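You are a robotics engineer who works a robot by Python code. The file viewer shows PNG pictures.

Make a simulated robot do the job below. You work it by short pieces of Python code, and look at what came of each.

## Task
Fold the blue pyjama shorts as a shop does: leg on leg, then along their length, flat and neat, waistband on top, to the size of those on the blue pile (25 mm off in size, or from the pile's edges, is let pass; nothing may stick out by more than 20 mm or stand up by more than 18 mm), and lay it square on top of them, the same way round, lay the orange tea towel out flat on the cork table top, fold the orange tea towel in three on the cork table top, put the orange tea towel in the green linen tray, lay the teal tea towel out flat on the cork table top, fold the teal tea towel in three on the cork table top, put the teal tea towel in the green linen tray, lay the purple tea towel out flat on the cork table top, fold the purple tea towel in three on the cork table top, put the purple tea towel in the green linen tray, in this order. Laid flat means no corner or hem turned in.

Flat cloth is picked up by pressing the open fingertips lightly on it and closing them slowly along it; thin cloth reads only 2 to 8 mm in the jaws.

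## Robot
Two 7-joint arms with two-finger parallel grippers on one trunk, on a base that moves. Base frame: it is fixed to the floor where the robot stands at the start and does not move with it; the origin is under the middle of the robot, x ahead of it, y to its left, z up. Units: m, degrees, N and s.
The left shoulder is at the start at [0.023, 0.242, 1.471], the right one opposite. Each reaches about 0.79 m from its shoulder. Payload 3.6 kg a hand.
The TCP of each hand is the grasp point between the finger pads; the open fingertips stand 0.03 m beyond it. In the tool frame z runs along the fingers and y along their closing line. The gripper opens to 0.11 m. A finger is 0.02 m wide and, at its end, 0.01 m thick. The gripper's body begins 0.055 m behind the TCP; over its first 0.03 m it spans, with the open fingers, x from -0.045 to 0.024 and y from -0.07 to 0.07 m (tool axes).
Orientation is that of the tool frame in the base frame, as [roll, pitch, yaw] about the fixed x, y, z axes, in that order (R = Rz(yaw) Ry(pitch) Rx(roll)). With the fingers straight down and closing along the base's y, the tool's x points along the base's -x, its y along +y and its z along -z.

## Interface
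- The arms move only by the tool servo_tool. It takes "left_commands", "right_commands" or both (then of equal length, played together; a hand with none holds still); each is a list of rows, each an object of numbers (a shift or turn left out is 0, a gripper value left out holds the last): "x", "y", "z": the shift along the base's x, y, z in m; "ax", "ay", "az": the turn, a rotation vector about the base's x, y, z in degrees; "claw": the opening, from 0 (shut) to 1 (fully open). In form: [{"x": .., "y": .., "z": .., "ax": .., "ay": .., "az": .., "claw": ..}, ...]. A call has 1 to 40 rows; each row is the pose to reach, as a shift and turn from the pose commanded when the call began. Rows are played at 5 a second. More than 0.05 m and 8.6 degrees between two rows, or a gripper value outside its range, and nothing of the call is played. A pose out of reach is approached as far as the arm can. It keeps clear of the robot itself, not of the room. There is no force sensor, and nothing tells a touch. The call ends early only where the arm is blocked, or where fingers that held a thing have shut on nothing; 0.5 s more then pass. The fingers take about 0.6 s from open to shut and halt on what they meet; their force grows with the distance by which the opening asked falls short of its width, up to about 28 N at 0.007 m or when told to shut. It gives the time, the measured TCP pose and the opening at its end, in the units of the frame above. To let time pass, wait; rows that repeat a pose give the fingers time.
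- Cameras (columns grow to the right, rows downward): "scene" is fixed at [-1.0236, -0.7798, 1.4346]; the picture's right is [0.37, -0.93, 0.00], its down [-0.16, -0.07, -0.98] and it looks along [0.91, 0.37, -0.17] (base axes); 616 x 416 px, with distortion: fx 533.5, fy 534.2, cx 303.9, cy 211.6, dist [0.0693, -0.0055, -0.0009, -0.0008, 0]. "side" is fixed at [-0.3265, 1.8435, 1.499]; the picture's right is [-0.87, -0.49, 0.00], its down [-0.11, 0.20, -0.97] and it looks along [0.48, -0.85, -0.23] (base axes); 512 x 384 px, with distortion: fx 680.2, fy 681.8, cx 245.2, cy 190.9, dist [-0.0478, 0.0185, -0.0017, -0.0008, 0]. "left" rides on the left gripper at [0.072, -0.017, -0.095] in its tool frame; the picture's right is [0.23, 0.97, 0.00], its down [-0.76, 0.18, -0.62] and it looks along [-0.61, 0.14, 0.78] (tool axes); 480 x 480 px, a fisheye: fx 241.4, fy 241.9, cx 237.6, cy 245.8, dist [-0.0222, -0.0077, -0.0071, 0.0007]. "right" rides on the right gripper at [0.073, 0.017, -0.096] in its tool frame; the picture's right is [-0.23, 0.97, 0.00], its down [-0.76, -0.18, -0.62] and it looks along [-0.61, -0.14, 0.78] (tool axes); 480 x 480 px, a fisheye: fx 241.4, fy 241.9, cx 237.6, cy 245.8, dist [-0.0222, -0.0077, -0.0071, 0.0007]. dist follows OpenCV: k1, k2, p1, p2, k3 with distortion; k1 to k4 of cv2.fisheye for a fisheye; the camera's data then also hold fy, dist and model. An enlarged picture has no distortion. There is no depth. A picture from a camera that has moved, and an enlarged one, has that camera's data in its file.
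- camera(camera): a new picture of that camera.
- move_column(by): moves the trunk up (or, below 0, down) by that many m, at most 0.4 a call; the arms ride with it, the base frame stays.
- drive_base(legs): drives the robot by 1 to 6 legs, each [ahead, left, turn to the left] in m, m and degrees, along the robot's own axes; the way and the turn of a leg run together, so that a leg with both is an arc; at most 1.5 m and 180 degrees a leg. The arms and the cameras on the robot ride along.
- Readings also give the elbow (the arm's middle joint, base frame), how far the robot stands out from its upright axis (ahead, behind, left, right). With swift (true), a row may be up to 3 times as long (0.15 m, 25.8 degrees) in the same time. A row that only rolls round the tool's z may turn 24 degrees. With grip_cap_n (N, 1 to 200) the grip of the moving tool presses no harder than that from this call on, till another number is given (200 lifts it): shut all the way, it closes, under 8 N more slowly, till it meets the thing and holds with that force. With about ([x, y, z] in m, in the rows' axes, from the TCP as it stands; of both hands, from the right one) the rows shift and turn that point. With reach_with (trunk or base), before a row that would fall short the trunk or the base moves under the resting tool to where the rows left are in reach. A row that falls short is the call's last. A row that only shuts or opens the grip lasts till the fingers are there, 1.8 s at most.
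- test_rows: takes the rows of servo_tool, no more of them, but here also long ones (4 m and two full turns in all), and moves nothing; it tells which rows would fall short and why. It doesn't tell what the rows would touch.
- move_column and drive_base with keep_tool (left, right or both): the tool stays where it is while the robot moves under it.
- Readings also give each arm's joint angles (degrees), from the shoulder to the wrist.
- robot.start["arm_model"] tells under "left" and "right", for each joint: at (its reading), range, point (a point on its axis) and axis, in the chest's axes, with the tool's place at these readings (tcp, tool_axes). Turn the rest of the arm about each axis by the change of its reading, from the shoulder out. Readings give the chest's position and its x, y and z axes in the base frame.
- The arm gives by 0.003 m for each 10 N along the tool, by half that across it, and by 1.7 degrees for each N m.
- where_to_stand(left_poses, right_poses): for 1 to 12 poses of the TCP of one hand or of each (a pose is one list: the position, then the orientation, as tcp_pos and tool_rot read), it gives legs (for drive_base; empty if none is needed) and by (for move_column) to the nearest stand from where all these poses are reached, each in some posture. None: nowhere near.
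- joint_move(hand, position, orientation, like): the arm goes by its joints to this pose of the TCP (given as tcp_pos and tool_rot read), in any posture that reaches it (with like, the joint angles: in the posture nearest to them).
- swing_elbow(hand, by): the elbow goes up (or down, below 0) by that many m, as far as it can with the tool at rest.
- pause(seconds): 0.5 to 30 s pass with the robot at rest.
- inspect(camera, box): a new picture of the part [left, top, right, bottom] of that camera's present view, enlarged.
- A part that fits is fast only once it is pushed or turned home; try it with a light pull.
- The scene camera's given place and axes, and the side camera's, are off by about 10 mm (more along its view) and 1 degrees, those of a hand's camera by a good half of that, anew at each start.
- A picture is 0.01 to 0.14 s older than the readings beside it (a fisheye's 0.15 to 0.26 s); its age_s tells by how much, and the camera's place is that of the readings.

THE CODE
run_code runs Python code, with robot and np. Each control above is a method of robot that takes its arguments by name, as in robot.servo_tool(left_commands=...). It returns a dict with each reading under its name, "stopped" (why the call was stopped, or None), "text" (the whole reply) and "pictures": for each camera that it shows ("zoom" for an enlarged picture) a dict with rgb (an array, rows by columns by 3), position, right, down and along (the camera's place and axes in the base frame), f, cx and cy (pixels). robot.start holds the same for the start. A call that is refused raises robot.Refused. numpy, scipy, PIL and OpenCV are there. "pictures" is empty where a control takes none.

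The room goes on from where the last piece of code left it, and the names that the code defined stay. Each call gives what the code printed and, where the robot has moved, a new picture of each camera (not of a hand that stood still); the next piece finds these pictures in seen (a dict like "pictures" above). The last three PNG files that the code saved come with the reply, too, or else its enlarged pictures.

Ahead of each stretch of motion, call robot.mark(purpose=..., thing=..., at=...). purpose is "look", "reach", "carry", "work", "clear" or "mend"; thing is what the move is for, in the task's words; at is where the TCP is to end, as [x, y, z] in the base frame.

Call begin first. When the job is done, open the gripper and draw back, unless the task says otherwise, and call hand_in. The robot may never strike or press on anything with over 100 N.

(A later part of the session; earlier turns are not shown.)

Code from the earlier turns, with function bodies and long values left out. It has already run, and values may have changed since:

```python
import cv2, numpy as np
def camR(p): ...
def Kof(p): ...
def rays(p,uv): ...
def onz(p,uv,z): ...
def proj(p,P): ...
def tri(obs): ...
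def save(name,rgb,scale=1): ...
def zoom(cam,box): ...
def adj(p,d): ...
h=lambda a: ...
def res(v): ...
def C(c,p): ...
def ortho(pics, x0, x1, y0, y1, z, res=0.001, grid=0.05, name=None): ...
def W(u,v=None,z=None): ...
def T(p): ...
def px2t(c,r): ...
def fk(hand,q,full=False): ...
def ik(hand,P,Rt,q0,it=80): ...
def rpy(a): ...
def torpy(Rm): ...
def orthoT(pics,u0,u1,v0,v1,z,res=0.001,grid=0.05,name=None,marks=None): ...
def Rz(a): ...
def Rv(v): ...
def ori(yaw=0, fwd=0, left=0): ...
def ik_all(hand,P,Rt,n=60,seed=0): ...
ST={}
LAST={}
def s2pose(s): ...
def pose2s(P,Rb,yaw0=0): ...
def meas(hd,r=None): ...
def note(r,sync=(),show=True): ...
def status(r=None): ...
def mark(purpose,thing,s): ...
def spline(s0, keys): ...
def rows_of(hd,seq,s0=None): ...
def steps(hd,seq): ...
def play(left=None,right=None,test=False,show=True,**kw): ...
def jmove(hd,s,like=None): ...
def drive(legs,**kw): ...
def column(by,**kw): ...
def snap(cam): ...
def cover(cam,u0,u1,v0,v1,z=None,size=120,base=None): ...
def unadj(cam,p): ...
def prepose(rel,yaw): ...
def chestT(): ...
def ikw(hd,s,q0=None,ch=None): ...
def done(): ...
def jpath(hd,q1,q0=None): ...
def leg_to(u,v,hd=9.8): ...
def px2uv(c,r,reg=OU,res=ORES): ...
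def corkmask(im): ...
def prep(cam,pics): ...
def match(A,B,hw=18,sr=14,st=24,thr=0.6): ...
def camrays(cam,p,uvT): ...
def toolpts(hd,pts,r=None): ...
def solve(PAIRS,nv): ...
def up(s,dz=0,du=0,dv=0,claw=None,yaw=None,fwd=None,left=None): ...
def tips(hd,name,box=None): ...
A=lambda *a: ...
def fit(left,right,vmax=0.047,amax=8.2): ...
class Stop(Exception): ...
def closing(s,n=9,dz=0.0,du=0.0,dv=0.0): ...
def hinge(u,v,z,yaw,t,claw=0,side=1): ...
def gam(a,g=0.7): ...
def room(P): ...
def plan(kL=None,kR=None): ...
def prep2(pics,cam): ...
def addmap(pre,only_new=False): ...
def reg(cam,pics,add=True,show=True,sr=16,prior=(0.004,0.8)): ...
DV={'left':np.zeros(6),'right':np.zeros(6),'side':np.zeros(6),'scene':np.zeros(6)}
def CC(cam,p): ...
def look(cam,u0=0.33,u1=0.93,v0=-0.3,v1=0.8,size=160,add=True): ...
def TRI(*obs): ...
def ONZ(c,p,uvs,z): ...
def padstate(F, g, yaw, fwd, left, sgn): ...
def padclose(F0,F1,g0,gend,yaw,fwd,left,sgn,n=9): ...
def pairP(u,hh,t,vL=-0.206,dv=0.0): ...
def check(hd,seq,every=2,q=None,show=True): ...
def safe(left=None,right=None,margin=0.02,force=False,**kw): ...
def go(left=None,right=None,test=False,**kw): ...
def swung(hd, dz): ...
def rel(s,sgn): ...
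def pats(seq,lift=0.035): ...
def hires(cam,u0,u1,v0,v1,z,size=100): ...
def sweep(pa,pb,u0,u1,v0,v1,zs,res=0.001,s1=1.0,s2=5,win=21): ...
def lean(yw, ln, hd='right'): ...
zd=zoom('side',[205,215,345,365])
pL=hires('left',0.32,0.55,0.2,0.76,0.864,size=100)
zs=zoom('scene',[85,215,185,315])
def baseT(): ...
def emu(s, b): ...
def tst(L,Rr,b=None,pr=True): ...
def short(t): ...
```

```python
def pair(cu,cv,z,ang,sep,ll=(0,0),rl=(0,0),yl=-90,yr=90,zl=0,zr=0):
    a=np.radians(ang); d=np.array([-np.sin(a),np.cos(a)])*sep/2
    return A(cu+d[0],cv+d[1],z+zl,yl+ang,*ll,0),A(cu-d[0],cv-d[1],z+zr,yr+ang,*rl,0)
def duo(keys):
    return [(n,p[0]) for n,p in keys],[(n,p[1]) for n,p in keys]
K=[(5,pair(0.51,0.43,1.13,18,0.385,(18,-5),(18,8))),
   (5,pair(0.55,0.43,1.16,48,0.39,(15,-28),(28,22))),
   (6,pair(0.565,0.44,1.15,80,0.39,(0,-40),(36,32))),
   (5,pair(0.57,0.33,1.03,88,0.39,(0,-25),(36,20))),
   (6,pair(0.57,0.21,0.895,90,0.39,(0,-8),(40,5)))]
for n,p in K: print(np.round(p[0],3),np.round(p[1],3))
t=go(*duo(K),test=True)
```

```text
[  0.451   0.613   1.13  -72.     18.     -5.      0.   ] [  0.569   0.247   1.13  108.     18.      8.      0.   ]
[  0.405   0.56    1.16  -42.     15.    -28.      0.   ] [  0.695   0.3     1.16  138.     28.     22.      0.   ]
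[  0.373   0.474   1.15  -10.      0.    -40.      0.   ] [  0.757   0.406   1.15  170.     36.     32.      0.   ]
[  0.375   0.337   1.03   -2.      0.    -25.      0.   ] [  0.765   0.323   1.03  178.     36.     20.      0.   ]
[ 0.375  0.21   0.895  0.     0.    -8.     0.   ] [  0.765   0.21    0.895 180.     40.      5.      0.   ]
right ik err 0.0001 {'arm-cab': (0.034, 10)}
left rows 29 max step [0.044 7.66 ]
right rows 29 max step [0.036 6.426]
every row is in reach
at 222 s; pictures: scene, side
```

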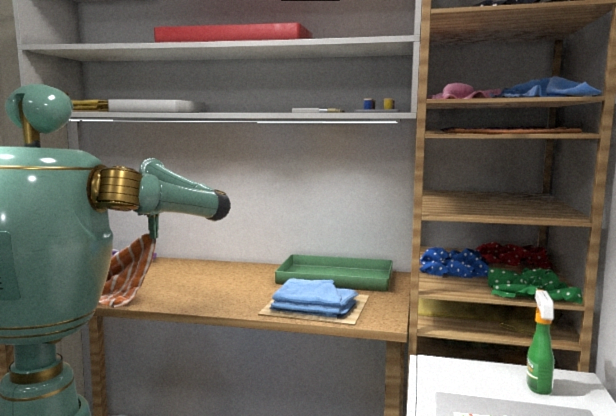

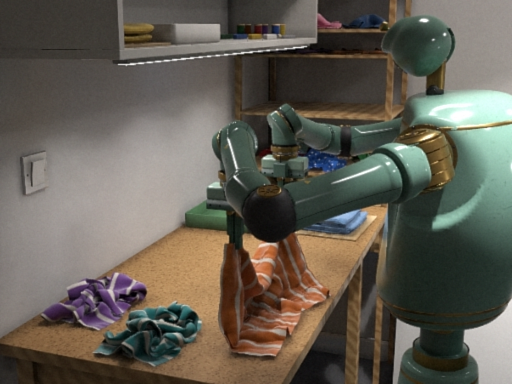

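```python
K=[(5,pair(0.51,0.43,1.13,18,0.385,(18,-5),(18,8))),
   (5,pair(0.55,0.43,1.16,48,0.39,(15,-28),(28,22))),
   (6,pair(0.565,0.43,1.155,80,0.392,(0,-40),(38,32)))]
mark('work','orange tea towel',K[-1][1][0])
r=go(*duo(K))
zd=zoom('side',[110,170,340,370]); save('a.png',zd['rgb'],2)
```

```text
right ik err 0.0002 {'arm-cab': (0.034, 10)}
every row is in reach
left rows 18 max step [0.018 7.66 ]
right rows 18 max step [0.026 6.426]
left tip [0.3718 0.4628 1.1553] ang [-10.2  -0.  -39.7] gap 0.002 err [-0.0001 -0.0013  0.0003] q [ 78  52 -58 136 126 -84  97] elb [0.31 0.87 1.22]
right tip [0.7578 0.395  1.1553] ang [170.1  38.   32.1] gap 0.003 err [-0.0002 -0.0009  0.0003] q [  71    1  -30   63   65  -86 -113] elb [0.4  0.16 1.17]
t 226.6 chest [0.083 0.393 1.271] base [-0.0142, 0.394, 10.3]
at 227 s; pictures: scene, right, left, side, a.png
```

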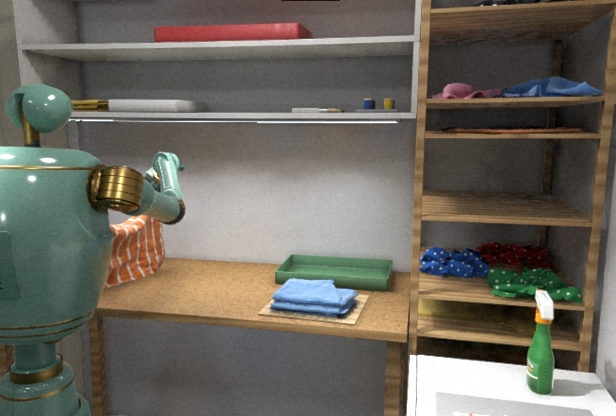

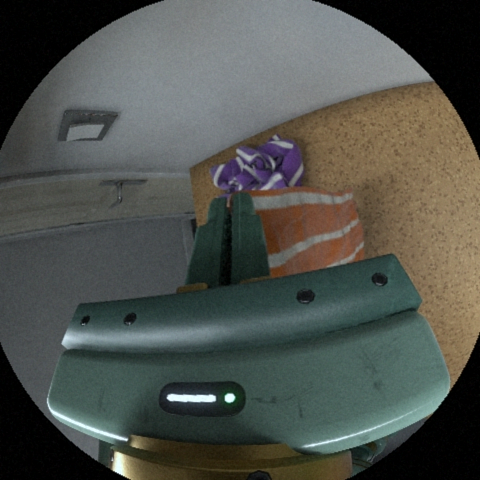

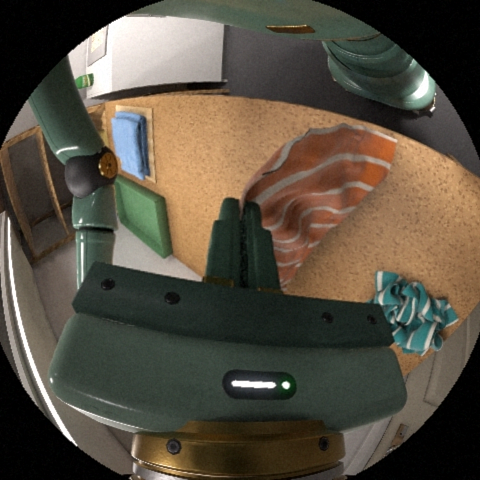

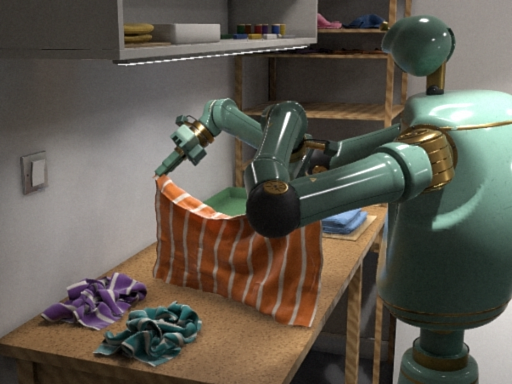

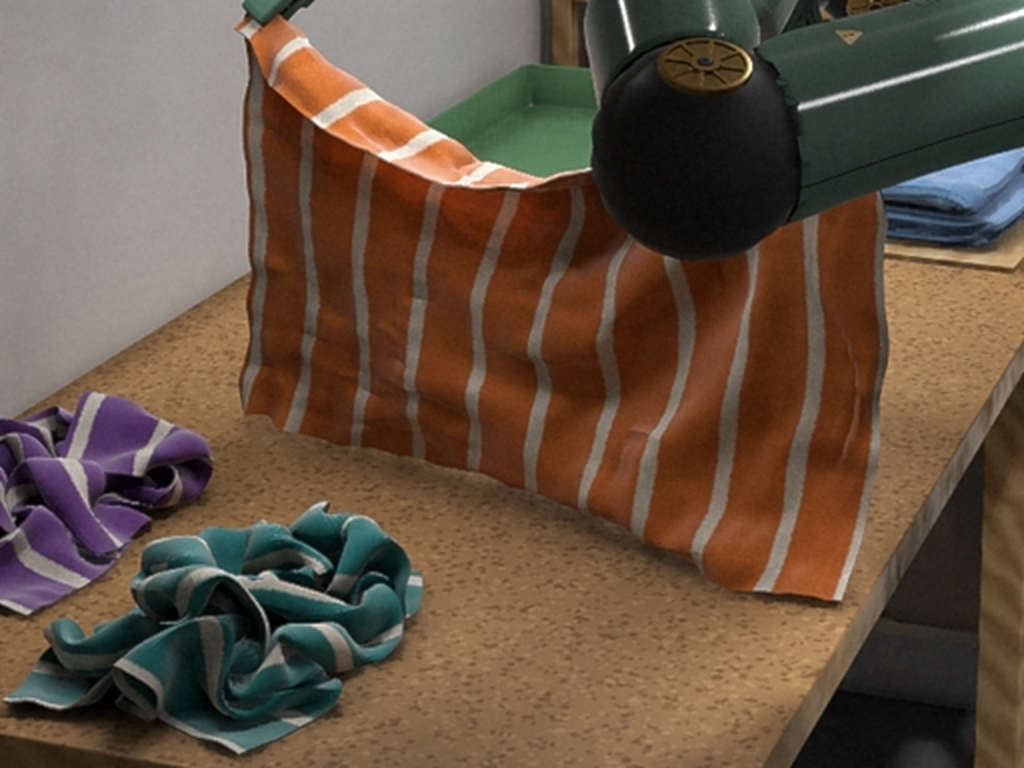

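```python
pts=[(843,601),(760,589),(700,573),(637,538),(583,508),(529,489),(474,470),(419,457),(355,446),(288,431),(245,414)]
Q=ONZ('side',zd,pts,0.862); Q=np.array(Q); print(np.round(Q,3)); d=np.linalg.norm(np.diff(Q[:,:2],axis=0),axis=1); print(np.round(d,3),d.sum())
zs=zoom('scene',[85,195,205,305]); save('b.png',zs['rgb'],2)
z2=zoom('side',[140,160,260,250]); save('a.png',z2['rgb'],2)
tips('left','c.png')
```

```text
[[0.327 0.536 0.862]
 [0.376 0.536 0.862]
 [0.415 0.527 0.862]
 [0.466 0.491 0.862]
 [0.512 0.459 0.862]
 [0.555 0.442 0.862]
 [0.6   0.424 0.862]
 [0.642 0.415 0.862]
 [0.69  0.412 0.862]
 [0.744 0.402 0.862]
 [0.786 0.383 0.862]]
[0.049 0.04  0.062 0.057 0.046 0.048 0.043 0.048 0.055 0.046] 0.49408031388219587
at 227 s; pictures: b.png, a.png, c.png
```

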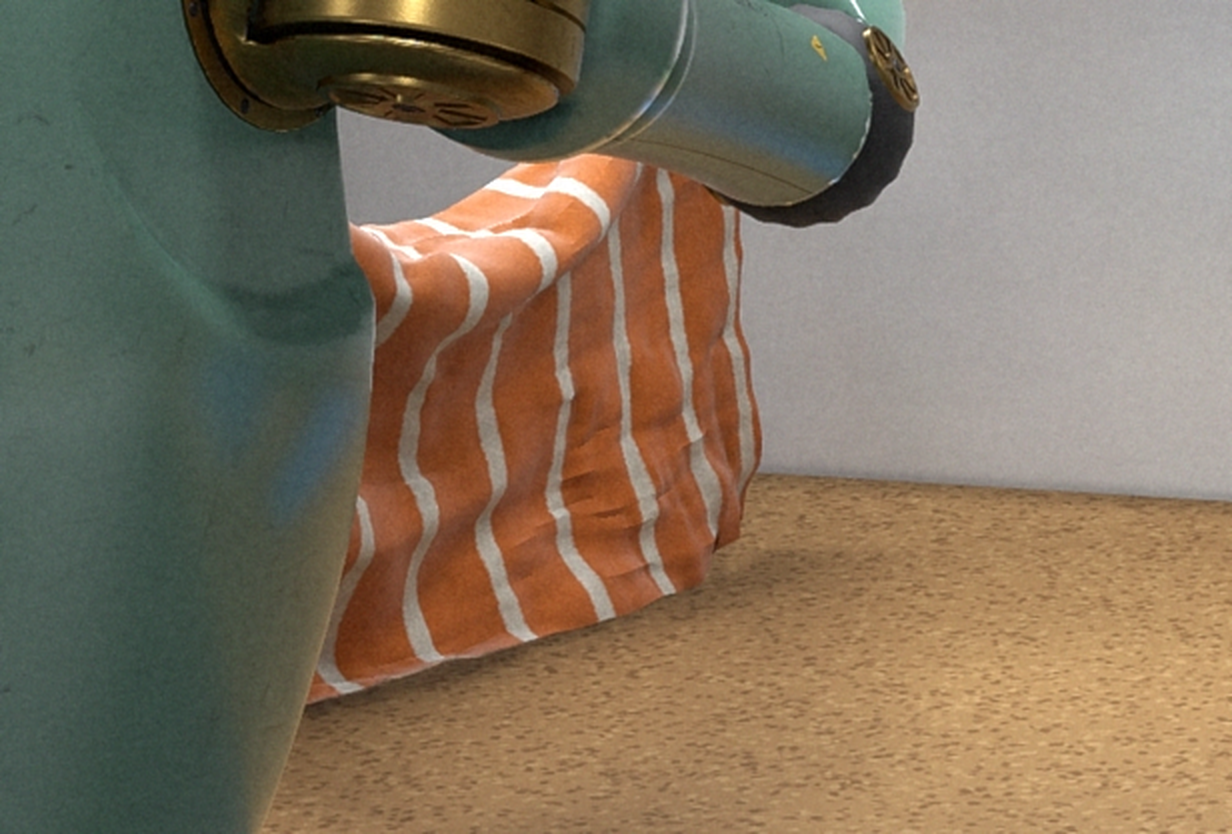

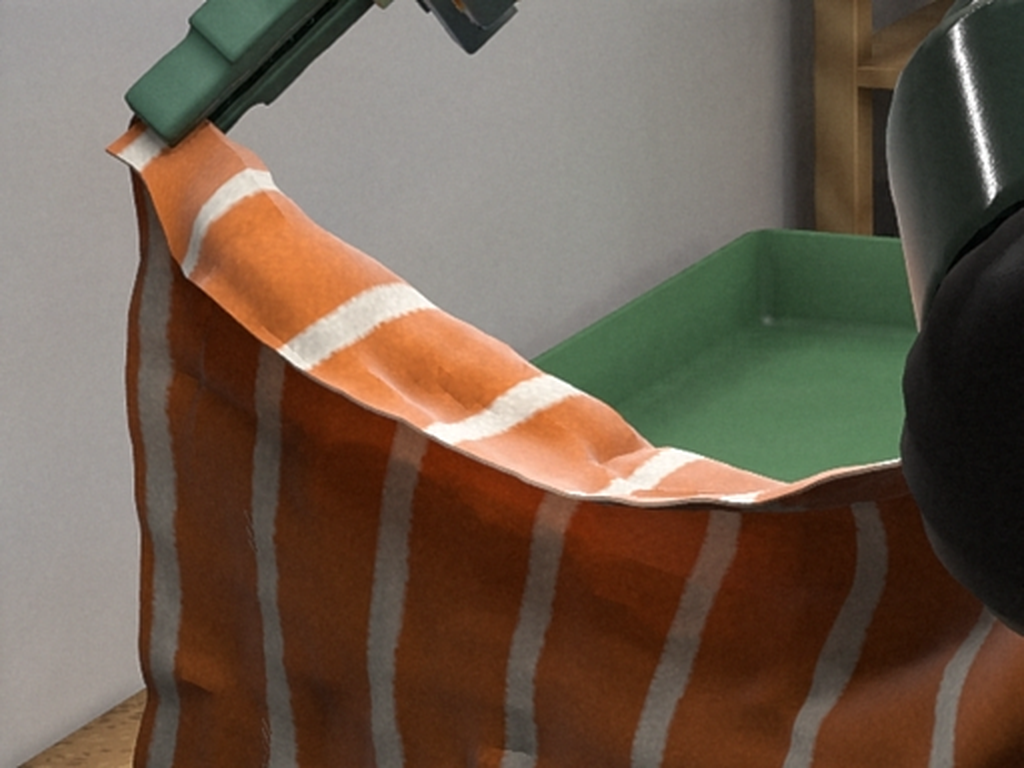

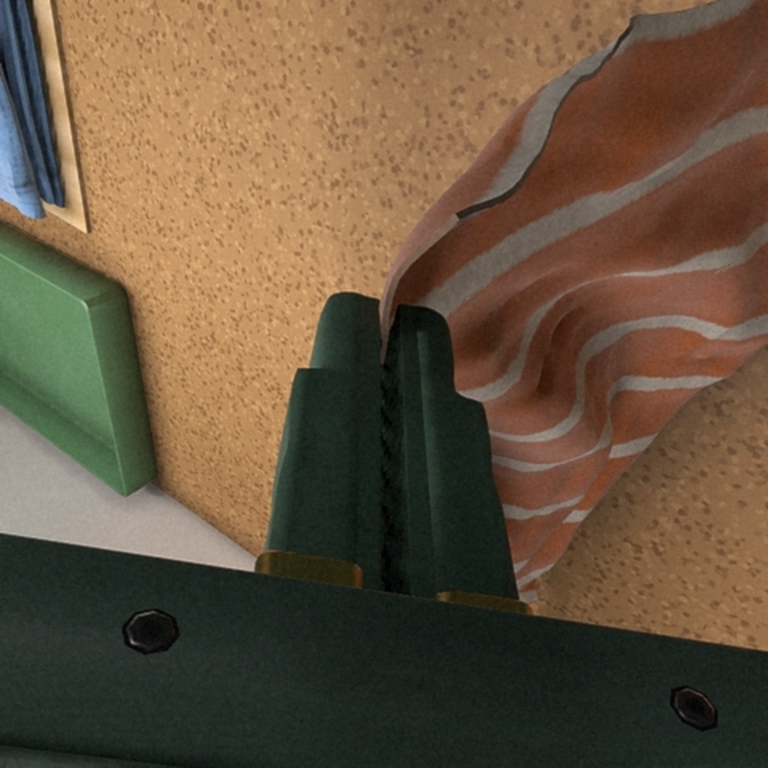

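```python
K=[(5,pair(0.588,0.37,1.125,86,0.428,(0,-35),(46,26))),
   (7,pair(0.603,0.26,1.02,90,0.44,(0,-12),(52,12)))]
for n,p in K: print(np.round(p[0],3),np.round(p[1],3))
t=go(*duo(K),test=True)
# emulate the end with the trunk 0.1 lower
for lf in (40,46):
    e=pair(0.603,0.22,0.975,90,0.44,(0,0),(lf,8)); print(short(tst([K[0][1][0],K[1][1][0],e[0]],[K[0][1][1],K[1][1][1],e[1]],None,False)))
```

```text
[  0.375   0.385   1.125  -4.      0.    -35.      0.   ] [  0.801   0.355   1.125 176.     46.     26.      0.   ]
[  0.383   0.26    1.02    0.      0.    -12.      0.   ] [  0.823   0.26    1.02  180.     52.     12.      0.   ]
left rows 12 max step [0.029 4.24 ]
right rows 12 max step [0.025 3.074]
every row is in reach
left hand would fall short: row 3 (row 3: the arm would meet the other arm; short by 0.014 m and 3.0 degrees; the last pose is in reach with the trunk moved by -0.2 m; wi
left hand would fall short: row 3 (row 3: the arm would meet the other arm; short by 0.024 m and 5.0 degrees; the last pose is in reach with the trunk moved by -0.2 m; wi
at 227 s; pictures: scene, side
```

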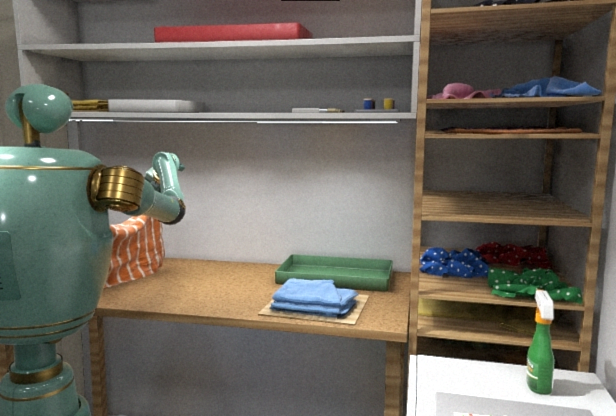

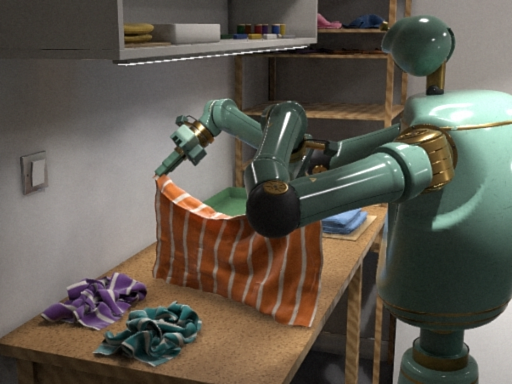

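```python
K=[(5,pair(0.588,0.385,1.125,86,0.428,(0,-35),(46,26))),
   (7,pair(0.603,0.295,1.03,90,0.44,(0,-14),(52,16)))]
for lf in (42,48):
  for v in (0.26,0.275):
    e=pair(0.603,v,0.975,90,0.44,(0,-3),(lf,10)); print(lf,v,short(tst([K[0][1][0],K[1][1][0],e[0]],[K[0][1][1],K[1][1][1],e[1]],None,False)))
```

```text
42 0.26 OK
42 0.275 OK
48 0.26 OK
48 0.275 OK
at 227 s; pictures: scene, side
```

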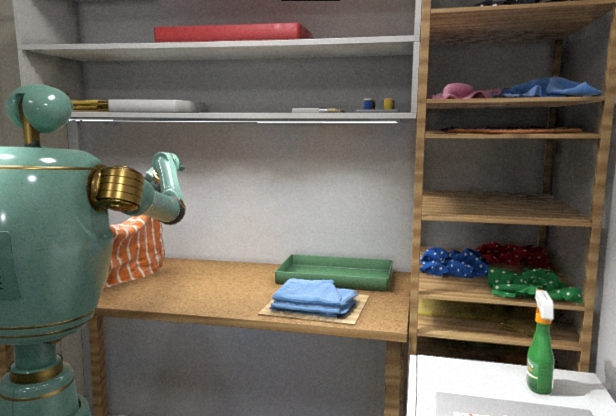

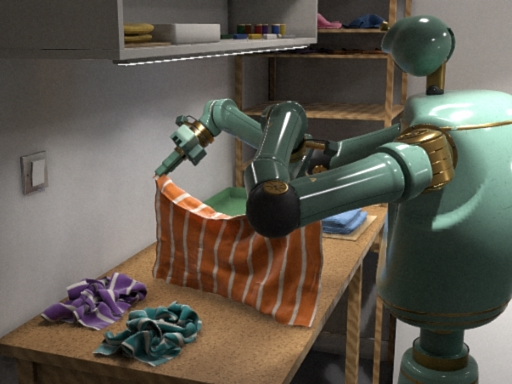

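```python
mark('work','orange tea towel',K[-1][1][0])
r=go(*duo(K))
zd=zoom('side',[110,190,340,370]); save('a.png',zd['rgb'],2)
```

```text
every row is in reach
left rows 12 max step [0.025 3.86 ]
right rows 12 max step [0.021 3.082]
left tip [0.3832 0.2936 1.0302] ang [ -0.1  -0.  -13.8] gap 0.002 err [ 0.0002 -0.0014  0.0002] q [ 87   5 -88 107 110 -97 131] elb [0.41 0.63 1.23]
right tip [0.8227 0.2944 1.0306] ang [179.9  51.9  16.2] gap 0.003 err [-0.0003 -0.0006  0.0006] q [  65    7  -40   52   43  -54 -137] elb [0.38 0.13 1.13]
t 231.0 chest [0.083 0.393 1.271] base [-0.0142, 0.394, 10.3]
at 231 s; pictures: scene, right, left, side, a.png
```

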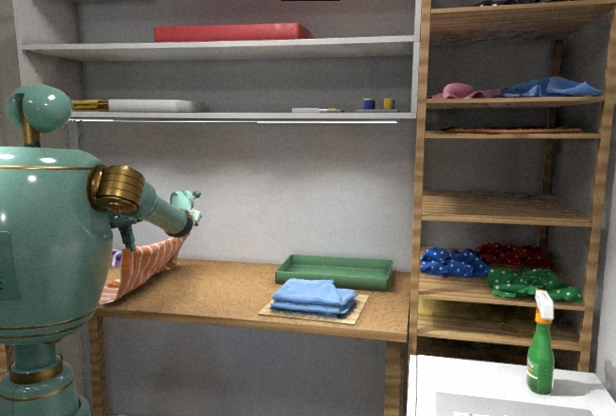

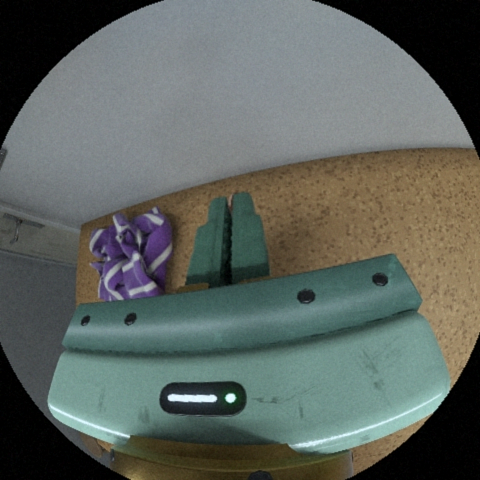

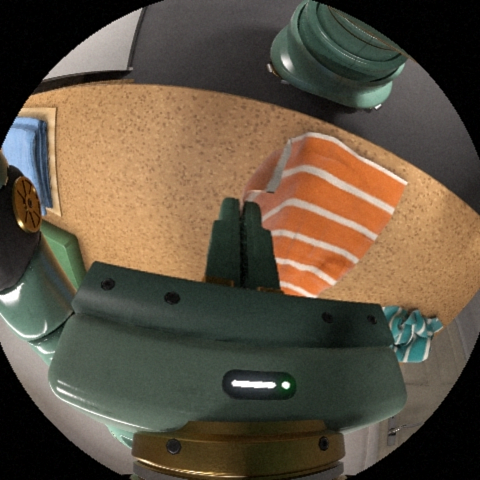

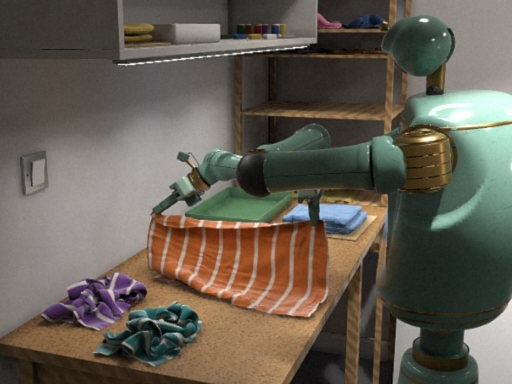

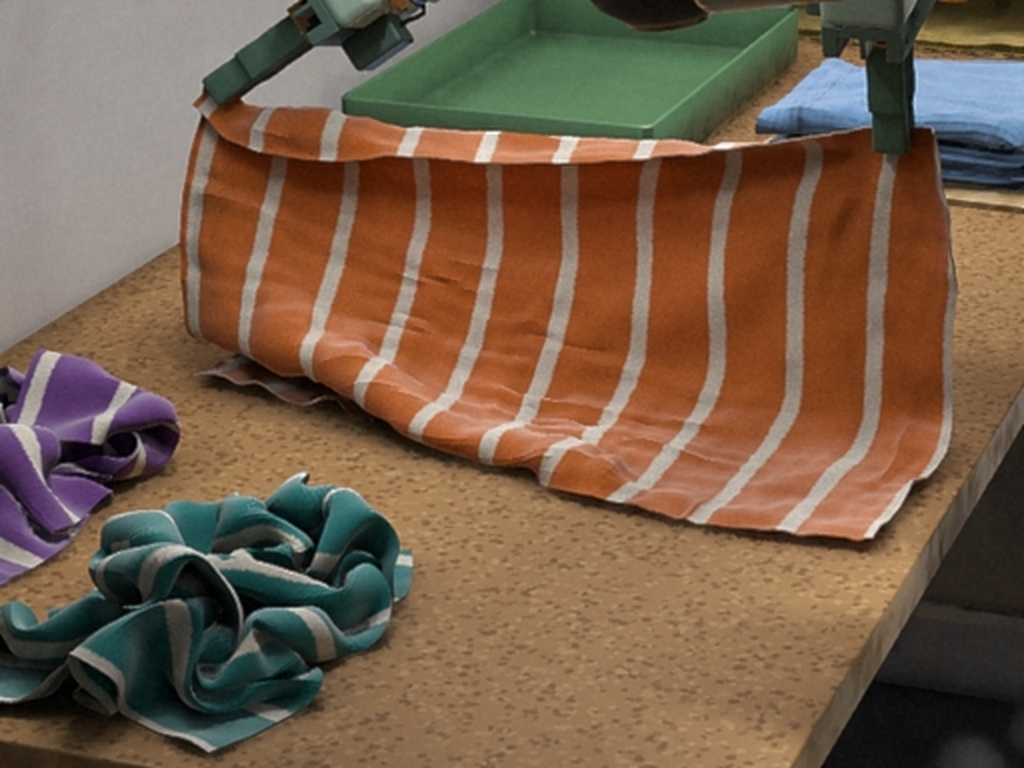

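```python
mark('work','orange tea towel',up(ST['left'],0,0,-0.11))
b=baseT(); r=drive([leg_to(b[0],b[1]-0.11,hd=10.3)])
zd=zoom('side',[110,190,340,370]); save('a.png',zd['rgb'],2)
```

```text
left tip [0.383  0.1838 1.0304] ang [ -0.1  -0.  -13.7] gap 0.002 err [0. 0. 0.] q [ 87   5 -88 107 110 -97 131] elb [0.41 0.52 1.23]
right tip [0.8232 0.1845 1.0298] ang [180.   51.8  16.2] gap 0.003 err [0. 0. 0.] q [  65    7  -40   51   43  -54 -137] elb [0.38 0.02 1.13]
t 232.7 chest [0.083 0.283 1.27 ] base [0.0041, 0.289, 10.2]
at 233 s; pictures: scene, right, left, side, a.png
```

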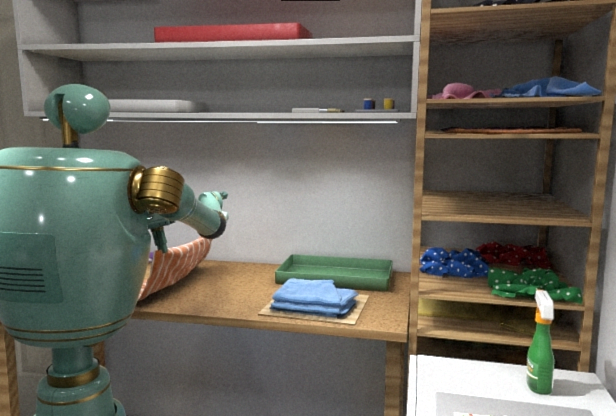

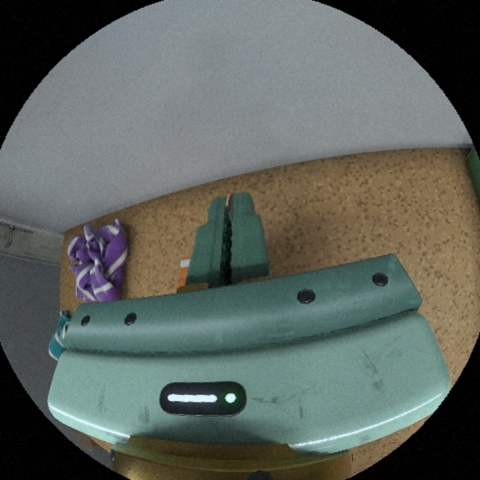

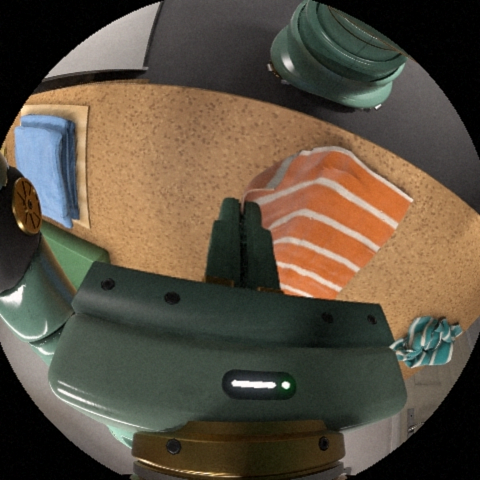

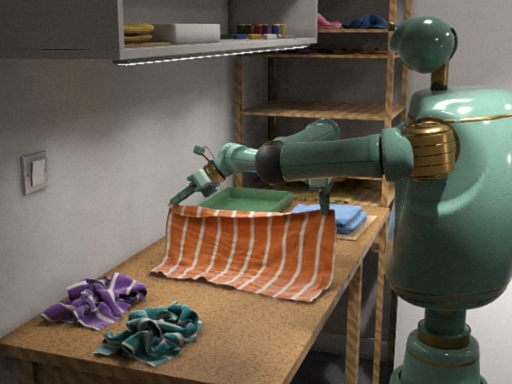

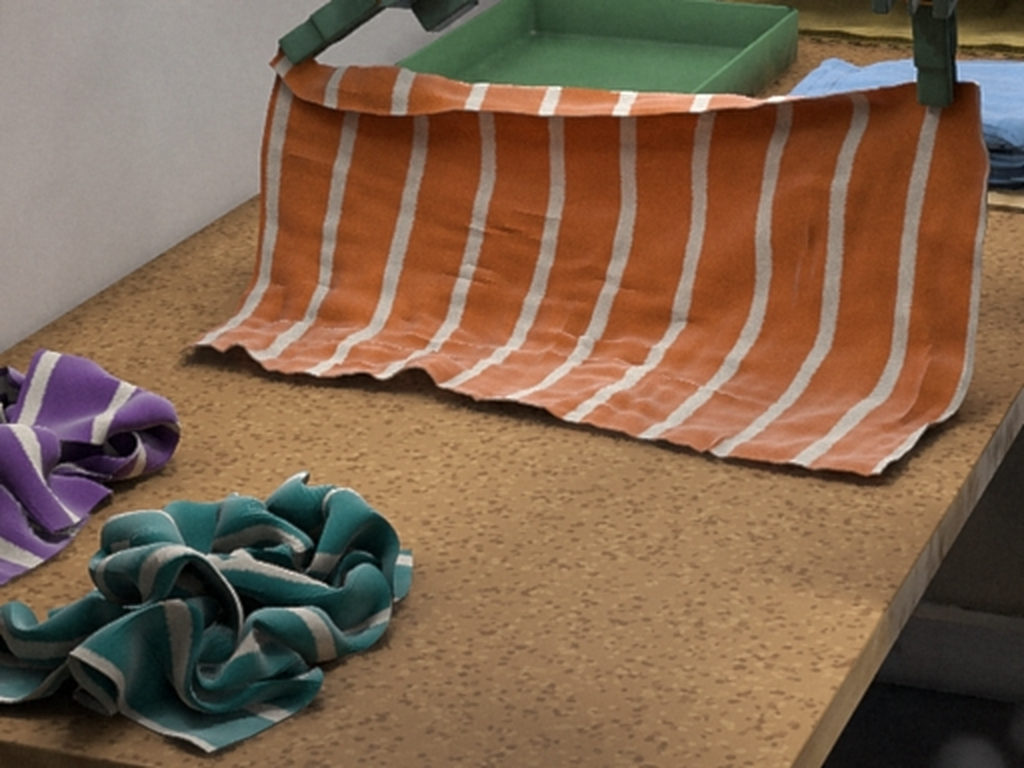

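```python
mark('work','orange tea towel',up(ST['left'],-0.1,0,-0.1))
r=column(-0.09)
b=baseT(); r=drive([leg_to(b[0],b[1]-0.10,hd=10.0)])
zd=zoom('side',[130,190,360,340]); save('a.png',zd['rgb'],2)
print(ST)
```

```text
left tip [0.382  0.1851 0.9412] ang [ -0.1   0.2 -13.9] gap 0.002 err [0. 0. 0.] q [ 109    3 -103  112  111  -73  129] elb [0.44 0.51 1.23]
right tip [0.8228 0.1855 0.9414] ang [179.9  51.8  16. ] gap 0.003 err [0. 0. 0.] q [  69   15  -52   63   46  -56 -123] elb [ 0.4  -0.02  1.04]
t 234.6 chest [0.108 0.284 1.18 ] base [0.0041, 0.289, 10.2]
left tip [0.3824 0.083  0.9401] ang [ -0.3  -0.1 -13.7] gap 0.002 err [0. 0. 0.] q [ 109    2 -103  111  111  -73  129] elb [0.44 0.41 1.23]
right tip [0.8226 0.082  0.9396] ang [179.7  51.8  15.8] gap 0.003 err [0. 0. 0.] q [  69   15  -52   63   46  -56 -124] elb [ 0.4  -0.12  1.04]
t 236.4 chest [0.108 0.184 1.181] base [0.0197, 0.1861, 10.0]
{'left': array([  0.3824,   0.083 ,   0.9401,  -0.3   ,  -0.0717, -13.6998,   0.    ]), 'right': array([  0.8226,   0.082 ,   0.9396, 179.6695,  51.7817,  15.7555,   0.    ])}
at 237 s; pictures: scene, right, left, side, a.png
```

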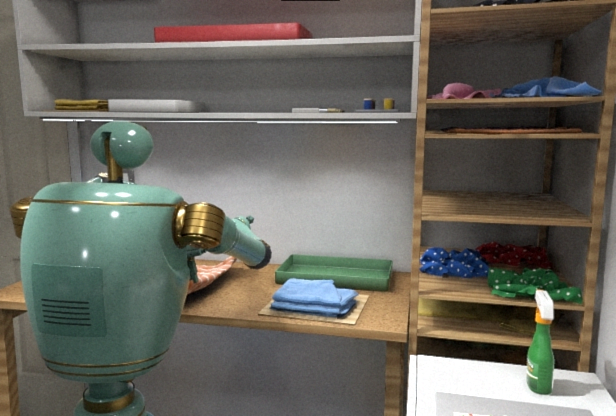

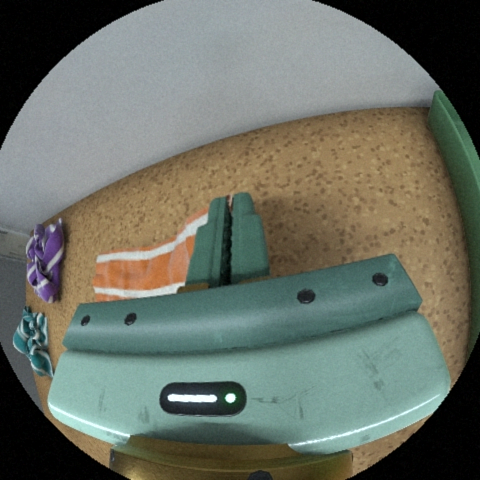

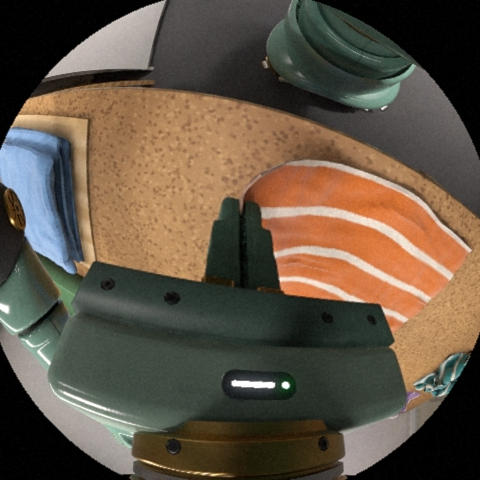

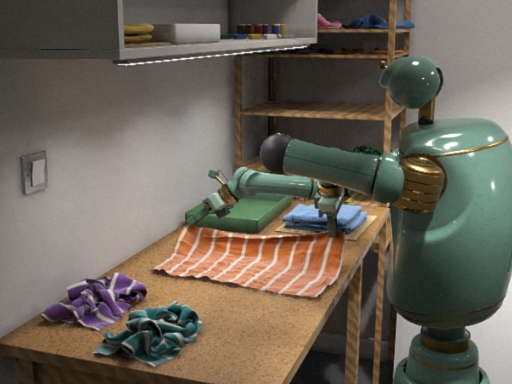

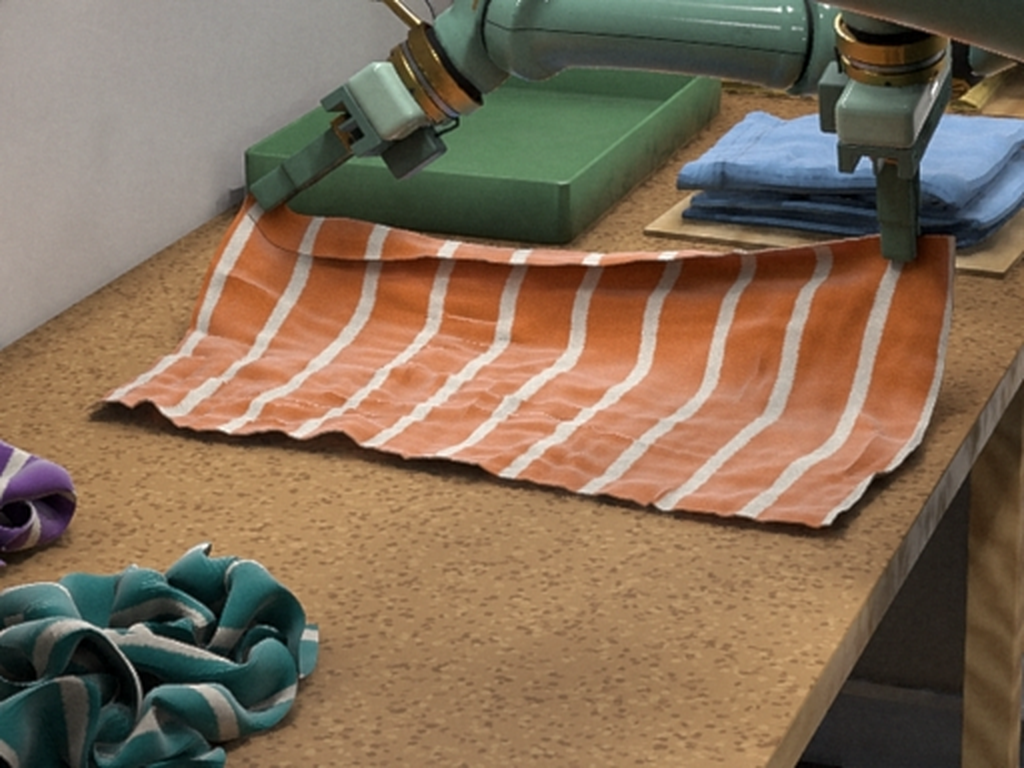

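```python
el=A(0.382,0.052,0.872,0,0,0,0); er=A(0.824,0.045,0.878,180,42,0,0)
mark('work','orange tea towel',el)
t=go([(6,el),(3,up(el,0.002,claw=0.5))],[(6,er),(3,up(er,0.004,claw=0.7))],test=True)
```

```text
left rows 9 max step [0.017 3.035]
right rows 9 max step [0.014 4.064]
every row is in reach
at 237 s; pictures: scene, side
```

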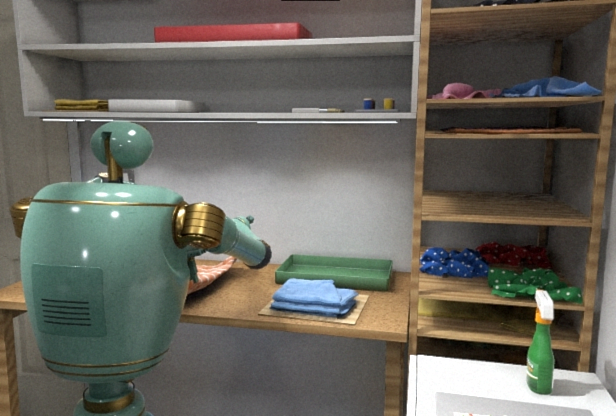

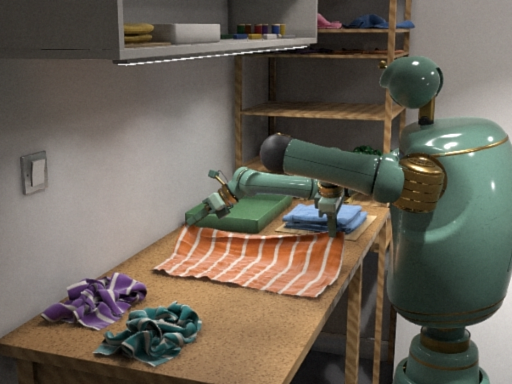

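```python
er=A(0.824,0.045,0.884,180,42,0,0)
r=go([(6,el),(3,el)],[(6,er),(3,up(er,0.004,0,-0.004,claw=0.75))])
zd=zoom('side',[150,195,290,295]); save('a.png',zd['rgb'],2)
tips('right','b.png')
```

```text
every row is in reach
left rows 9 max step [0.017 3.035]
right rows 9 max step [0.013 4.064]
left tip [0.3824 0.0516 0.8721] ang [ 0.1  0.1 -0.3] gap 0.002 err [ 0.0004 -0.0004  0.0001] q [ 105  -15 -111   92  118  -80  128] elb [0.42 0.32 1.2 ]
right tip [0.8241 0.0409 0.8882] ang [180.   42.    0.1] gap 0.082 err [ 0.0001 -0.0001  0.0002] q [  73   10  -56   48   47  -67 -125] elb [ 0.42 -0.08  1.06]
t 238.6 chest [0.108 0.183 1.181] base [0.0197, 0.1861, 10.0]
at 239 s; pictures: scene, right, left, side, a.png, b.png
```

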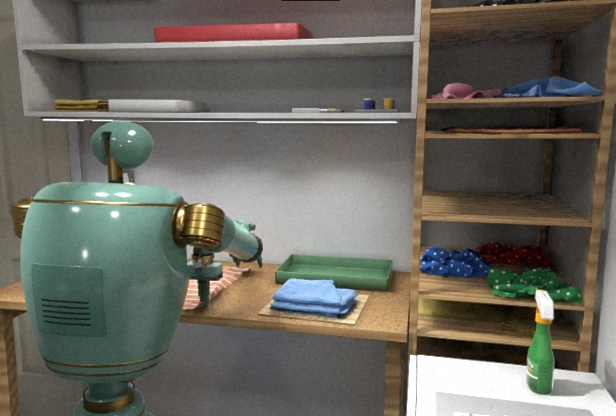

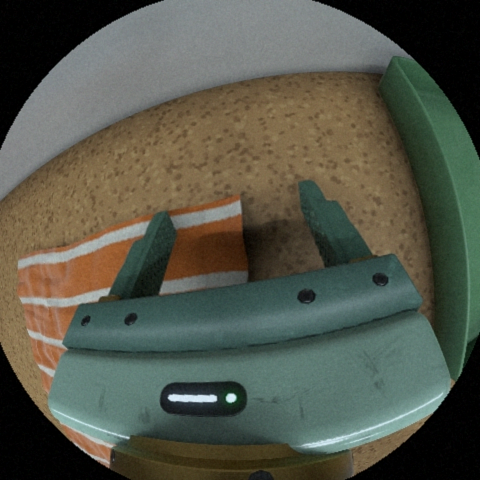

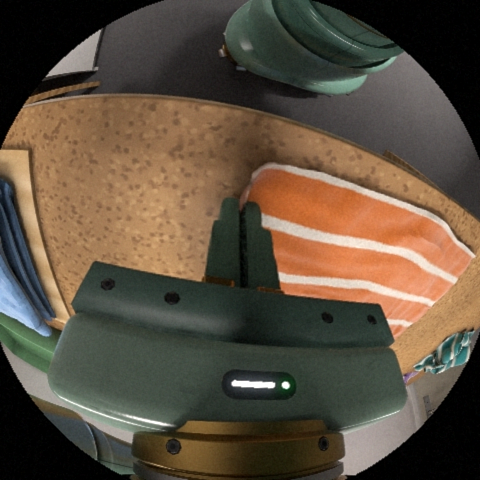

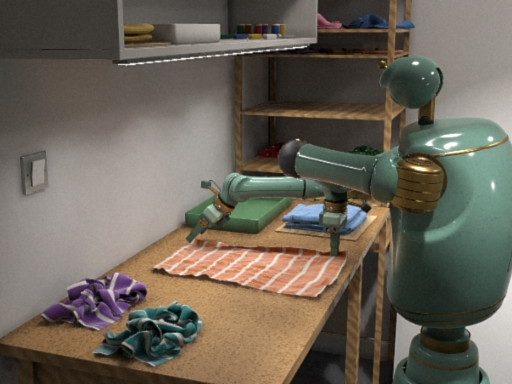

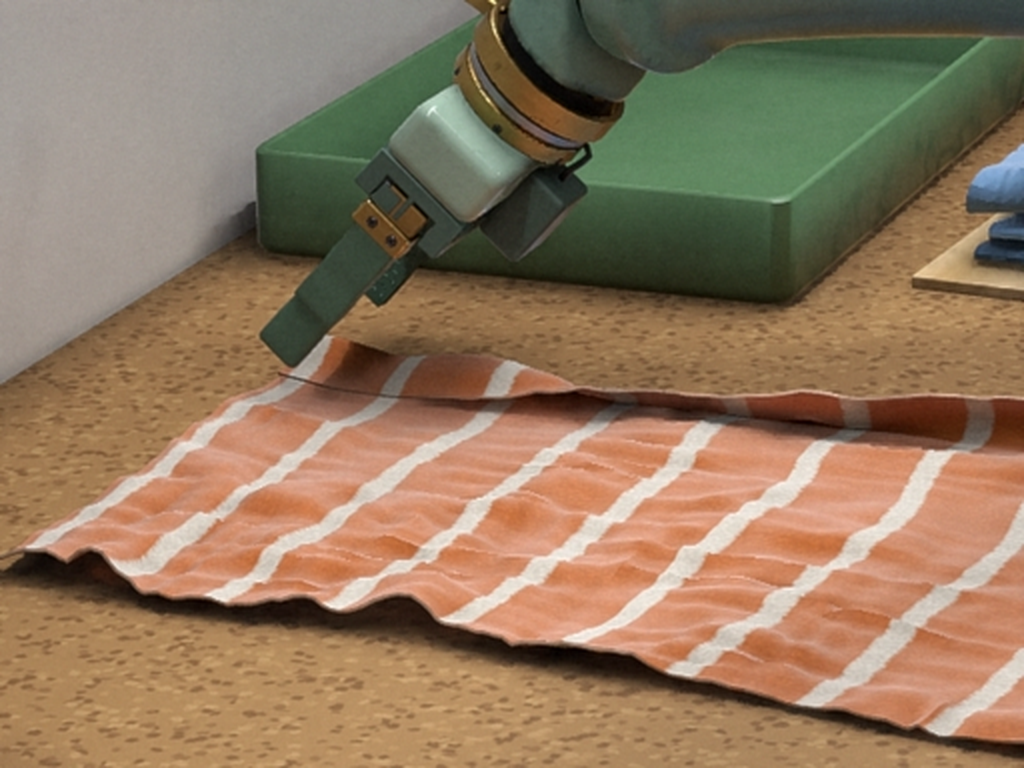

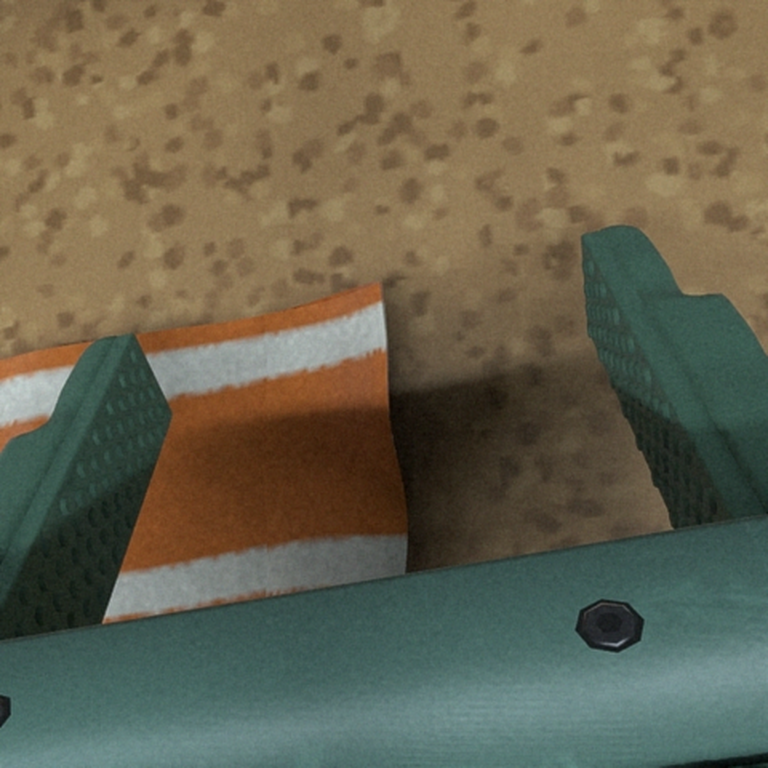

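```python
pL=hires('left',0.32,0.70,-0.02,0.40,0.864,size=110); pR=hires('right',0.70,0.88,-0.02,0.40,0.864,size=110)
a=orthoT(pL+pR,0.30,0.88,-0.04,0.42,0.864,res=0.0007,grid=0.05,name='a.png')
pS=hires('side',0.32,0.86,0.0,0.38,0.864,size=80)
orthoT(pS,0.30,0.88,-0.04,0.42,0.863,res=0.0007,grid=0.05,name='b.png')
zs=zoom('scene',[180,250,270,315]); save('c.png',zs['rgb'],2)
```

```text
at 239 s; pictures: a.png, b.png, c.png
```

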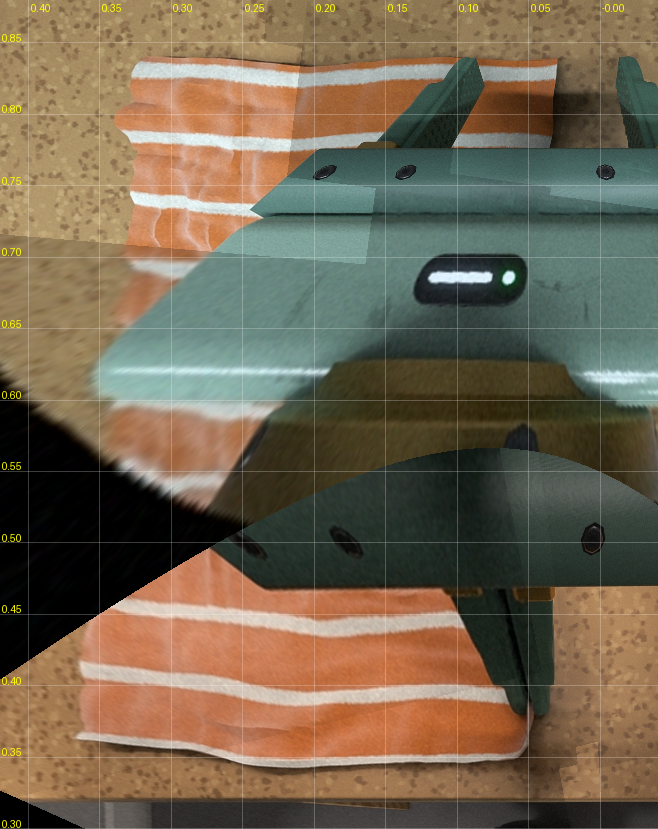

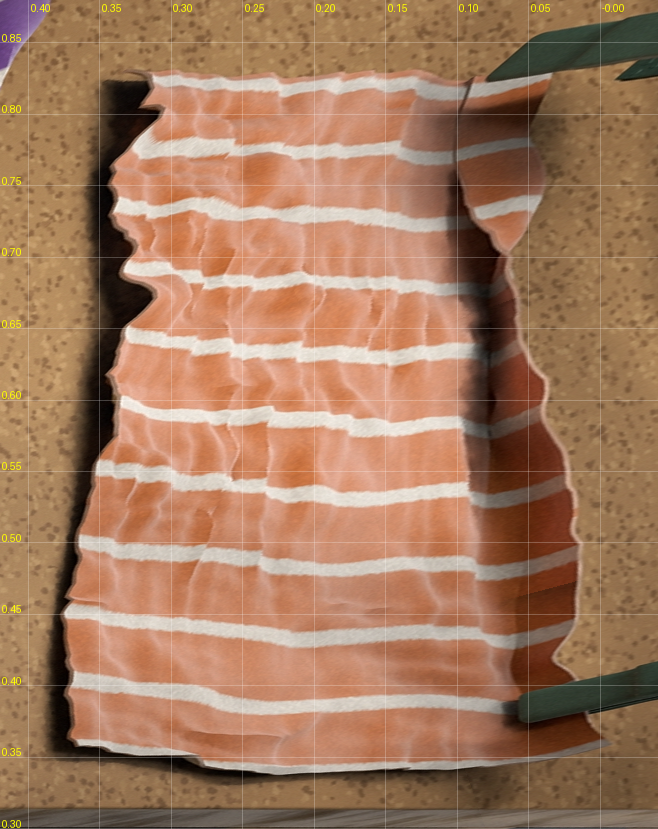

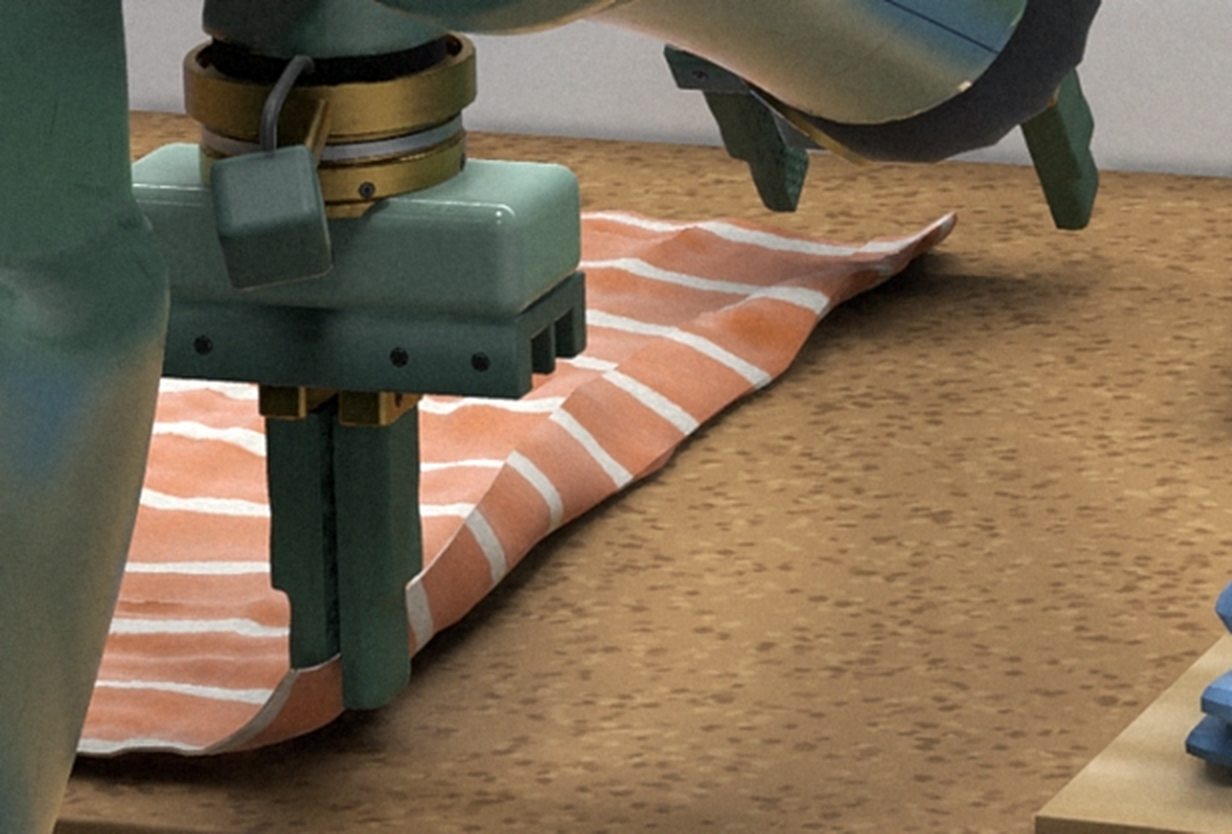

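```python
for nm,a,b in (('4',(980,399),(512,455)),('5',(853,398),(558,410)),('6',(735,396),(607,372))):
    print(nm,TRI(('side',zd,a),('scene',zs,b)))
for z in (0.866,0.875,0.882):
    print(z,np.round(ONZ('side',zd,[(290,376),(385,394),(498,397),(625,393),(735,396)],z),3).tolist())
print(np.round(ONZ('scene',zs,[(428,645),(497,585),(556,528),(625,487),(690,432),(762,386),(825,310)],0.866),3))
```

```text
4 (array([0.5313, 0.0634, 0.8772]), array([0.0008, 0.0008]))
5 (array([0.5824, 0.0699, 0.8739]), array([0.0007, 0.0007]))
6 (array([0.6311, 0.0739, 0.8703]), array([0.0004, 0.0004]))
0.866 [[0.816, 0.099, 0.866], [0.77, 0.108, 0.866], [0.725, 0.096, 0.866], [0.678, 0.074, 0.866], [0.635, 0.063, 0.866]]
0.875 [[0.805, 0.125, 0.875], [0.759, 0.133, 0.875], [0.715, 0.122, 0.875], [0.669, 0.1, 0.875], [0.626, 0.088, 0.875]]
0.882 [[0.796, 0.144, 0.882], [0.75, 0.153, 0.882], [0.707, 0.141, 0.882], [0.661, 0.12, 0.882], [0.619, 0.109, 0.882]]
[[0.415 0.04  0.866]
 [0.462 0.041 0.866]
 [0.51  0.043 0.866]
 [0.547 0.037 0.866]
 [0.598 0.037 0.866]
 [0.643 0.032 0.866]
 [0.719 0.039 0.866]]
at 239 s; pictures: none, as the robot has not moved
```

```python
_=look('right',0.70,0.93,-0.09,0.02,size=120); _=look('left',0.33,0.5,-0.14,0.03,size=120); print(DV)
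```

```text
right reg n 19 med 0.05 mm; rot [0.38 0.77 0.6 ] true-told tip mm [-3.9  4.5 -5.2]
left reg n 26 med 0.03 mm; rot [-0.07  0.42  0.02] true-told tip mm [-4.8 -0.6  2.1]
{'left': array([ 0.0004, -0.0013, -0.0045,  0.0074,  0.0007, -0.0001]), 'right': array([-0.0021,  0.0026,  0.0051, -0.0157, -0.0047, -0.008 ]), 'side': array([0., 0., 0., 0., 0., 0.]), 'scene': array([0., 0., 0., 0., 0., 0.])}
at 239 s; pictures: 970_zoom.png, 971_zoom.png, 972_zoom.png
```

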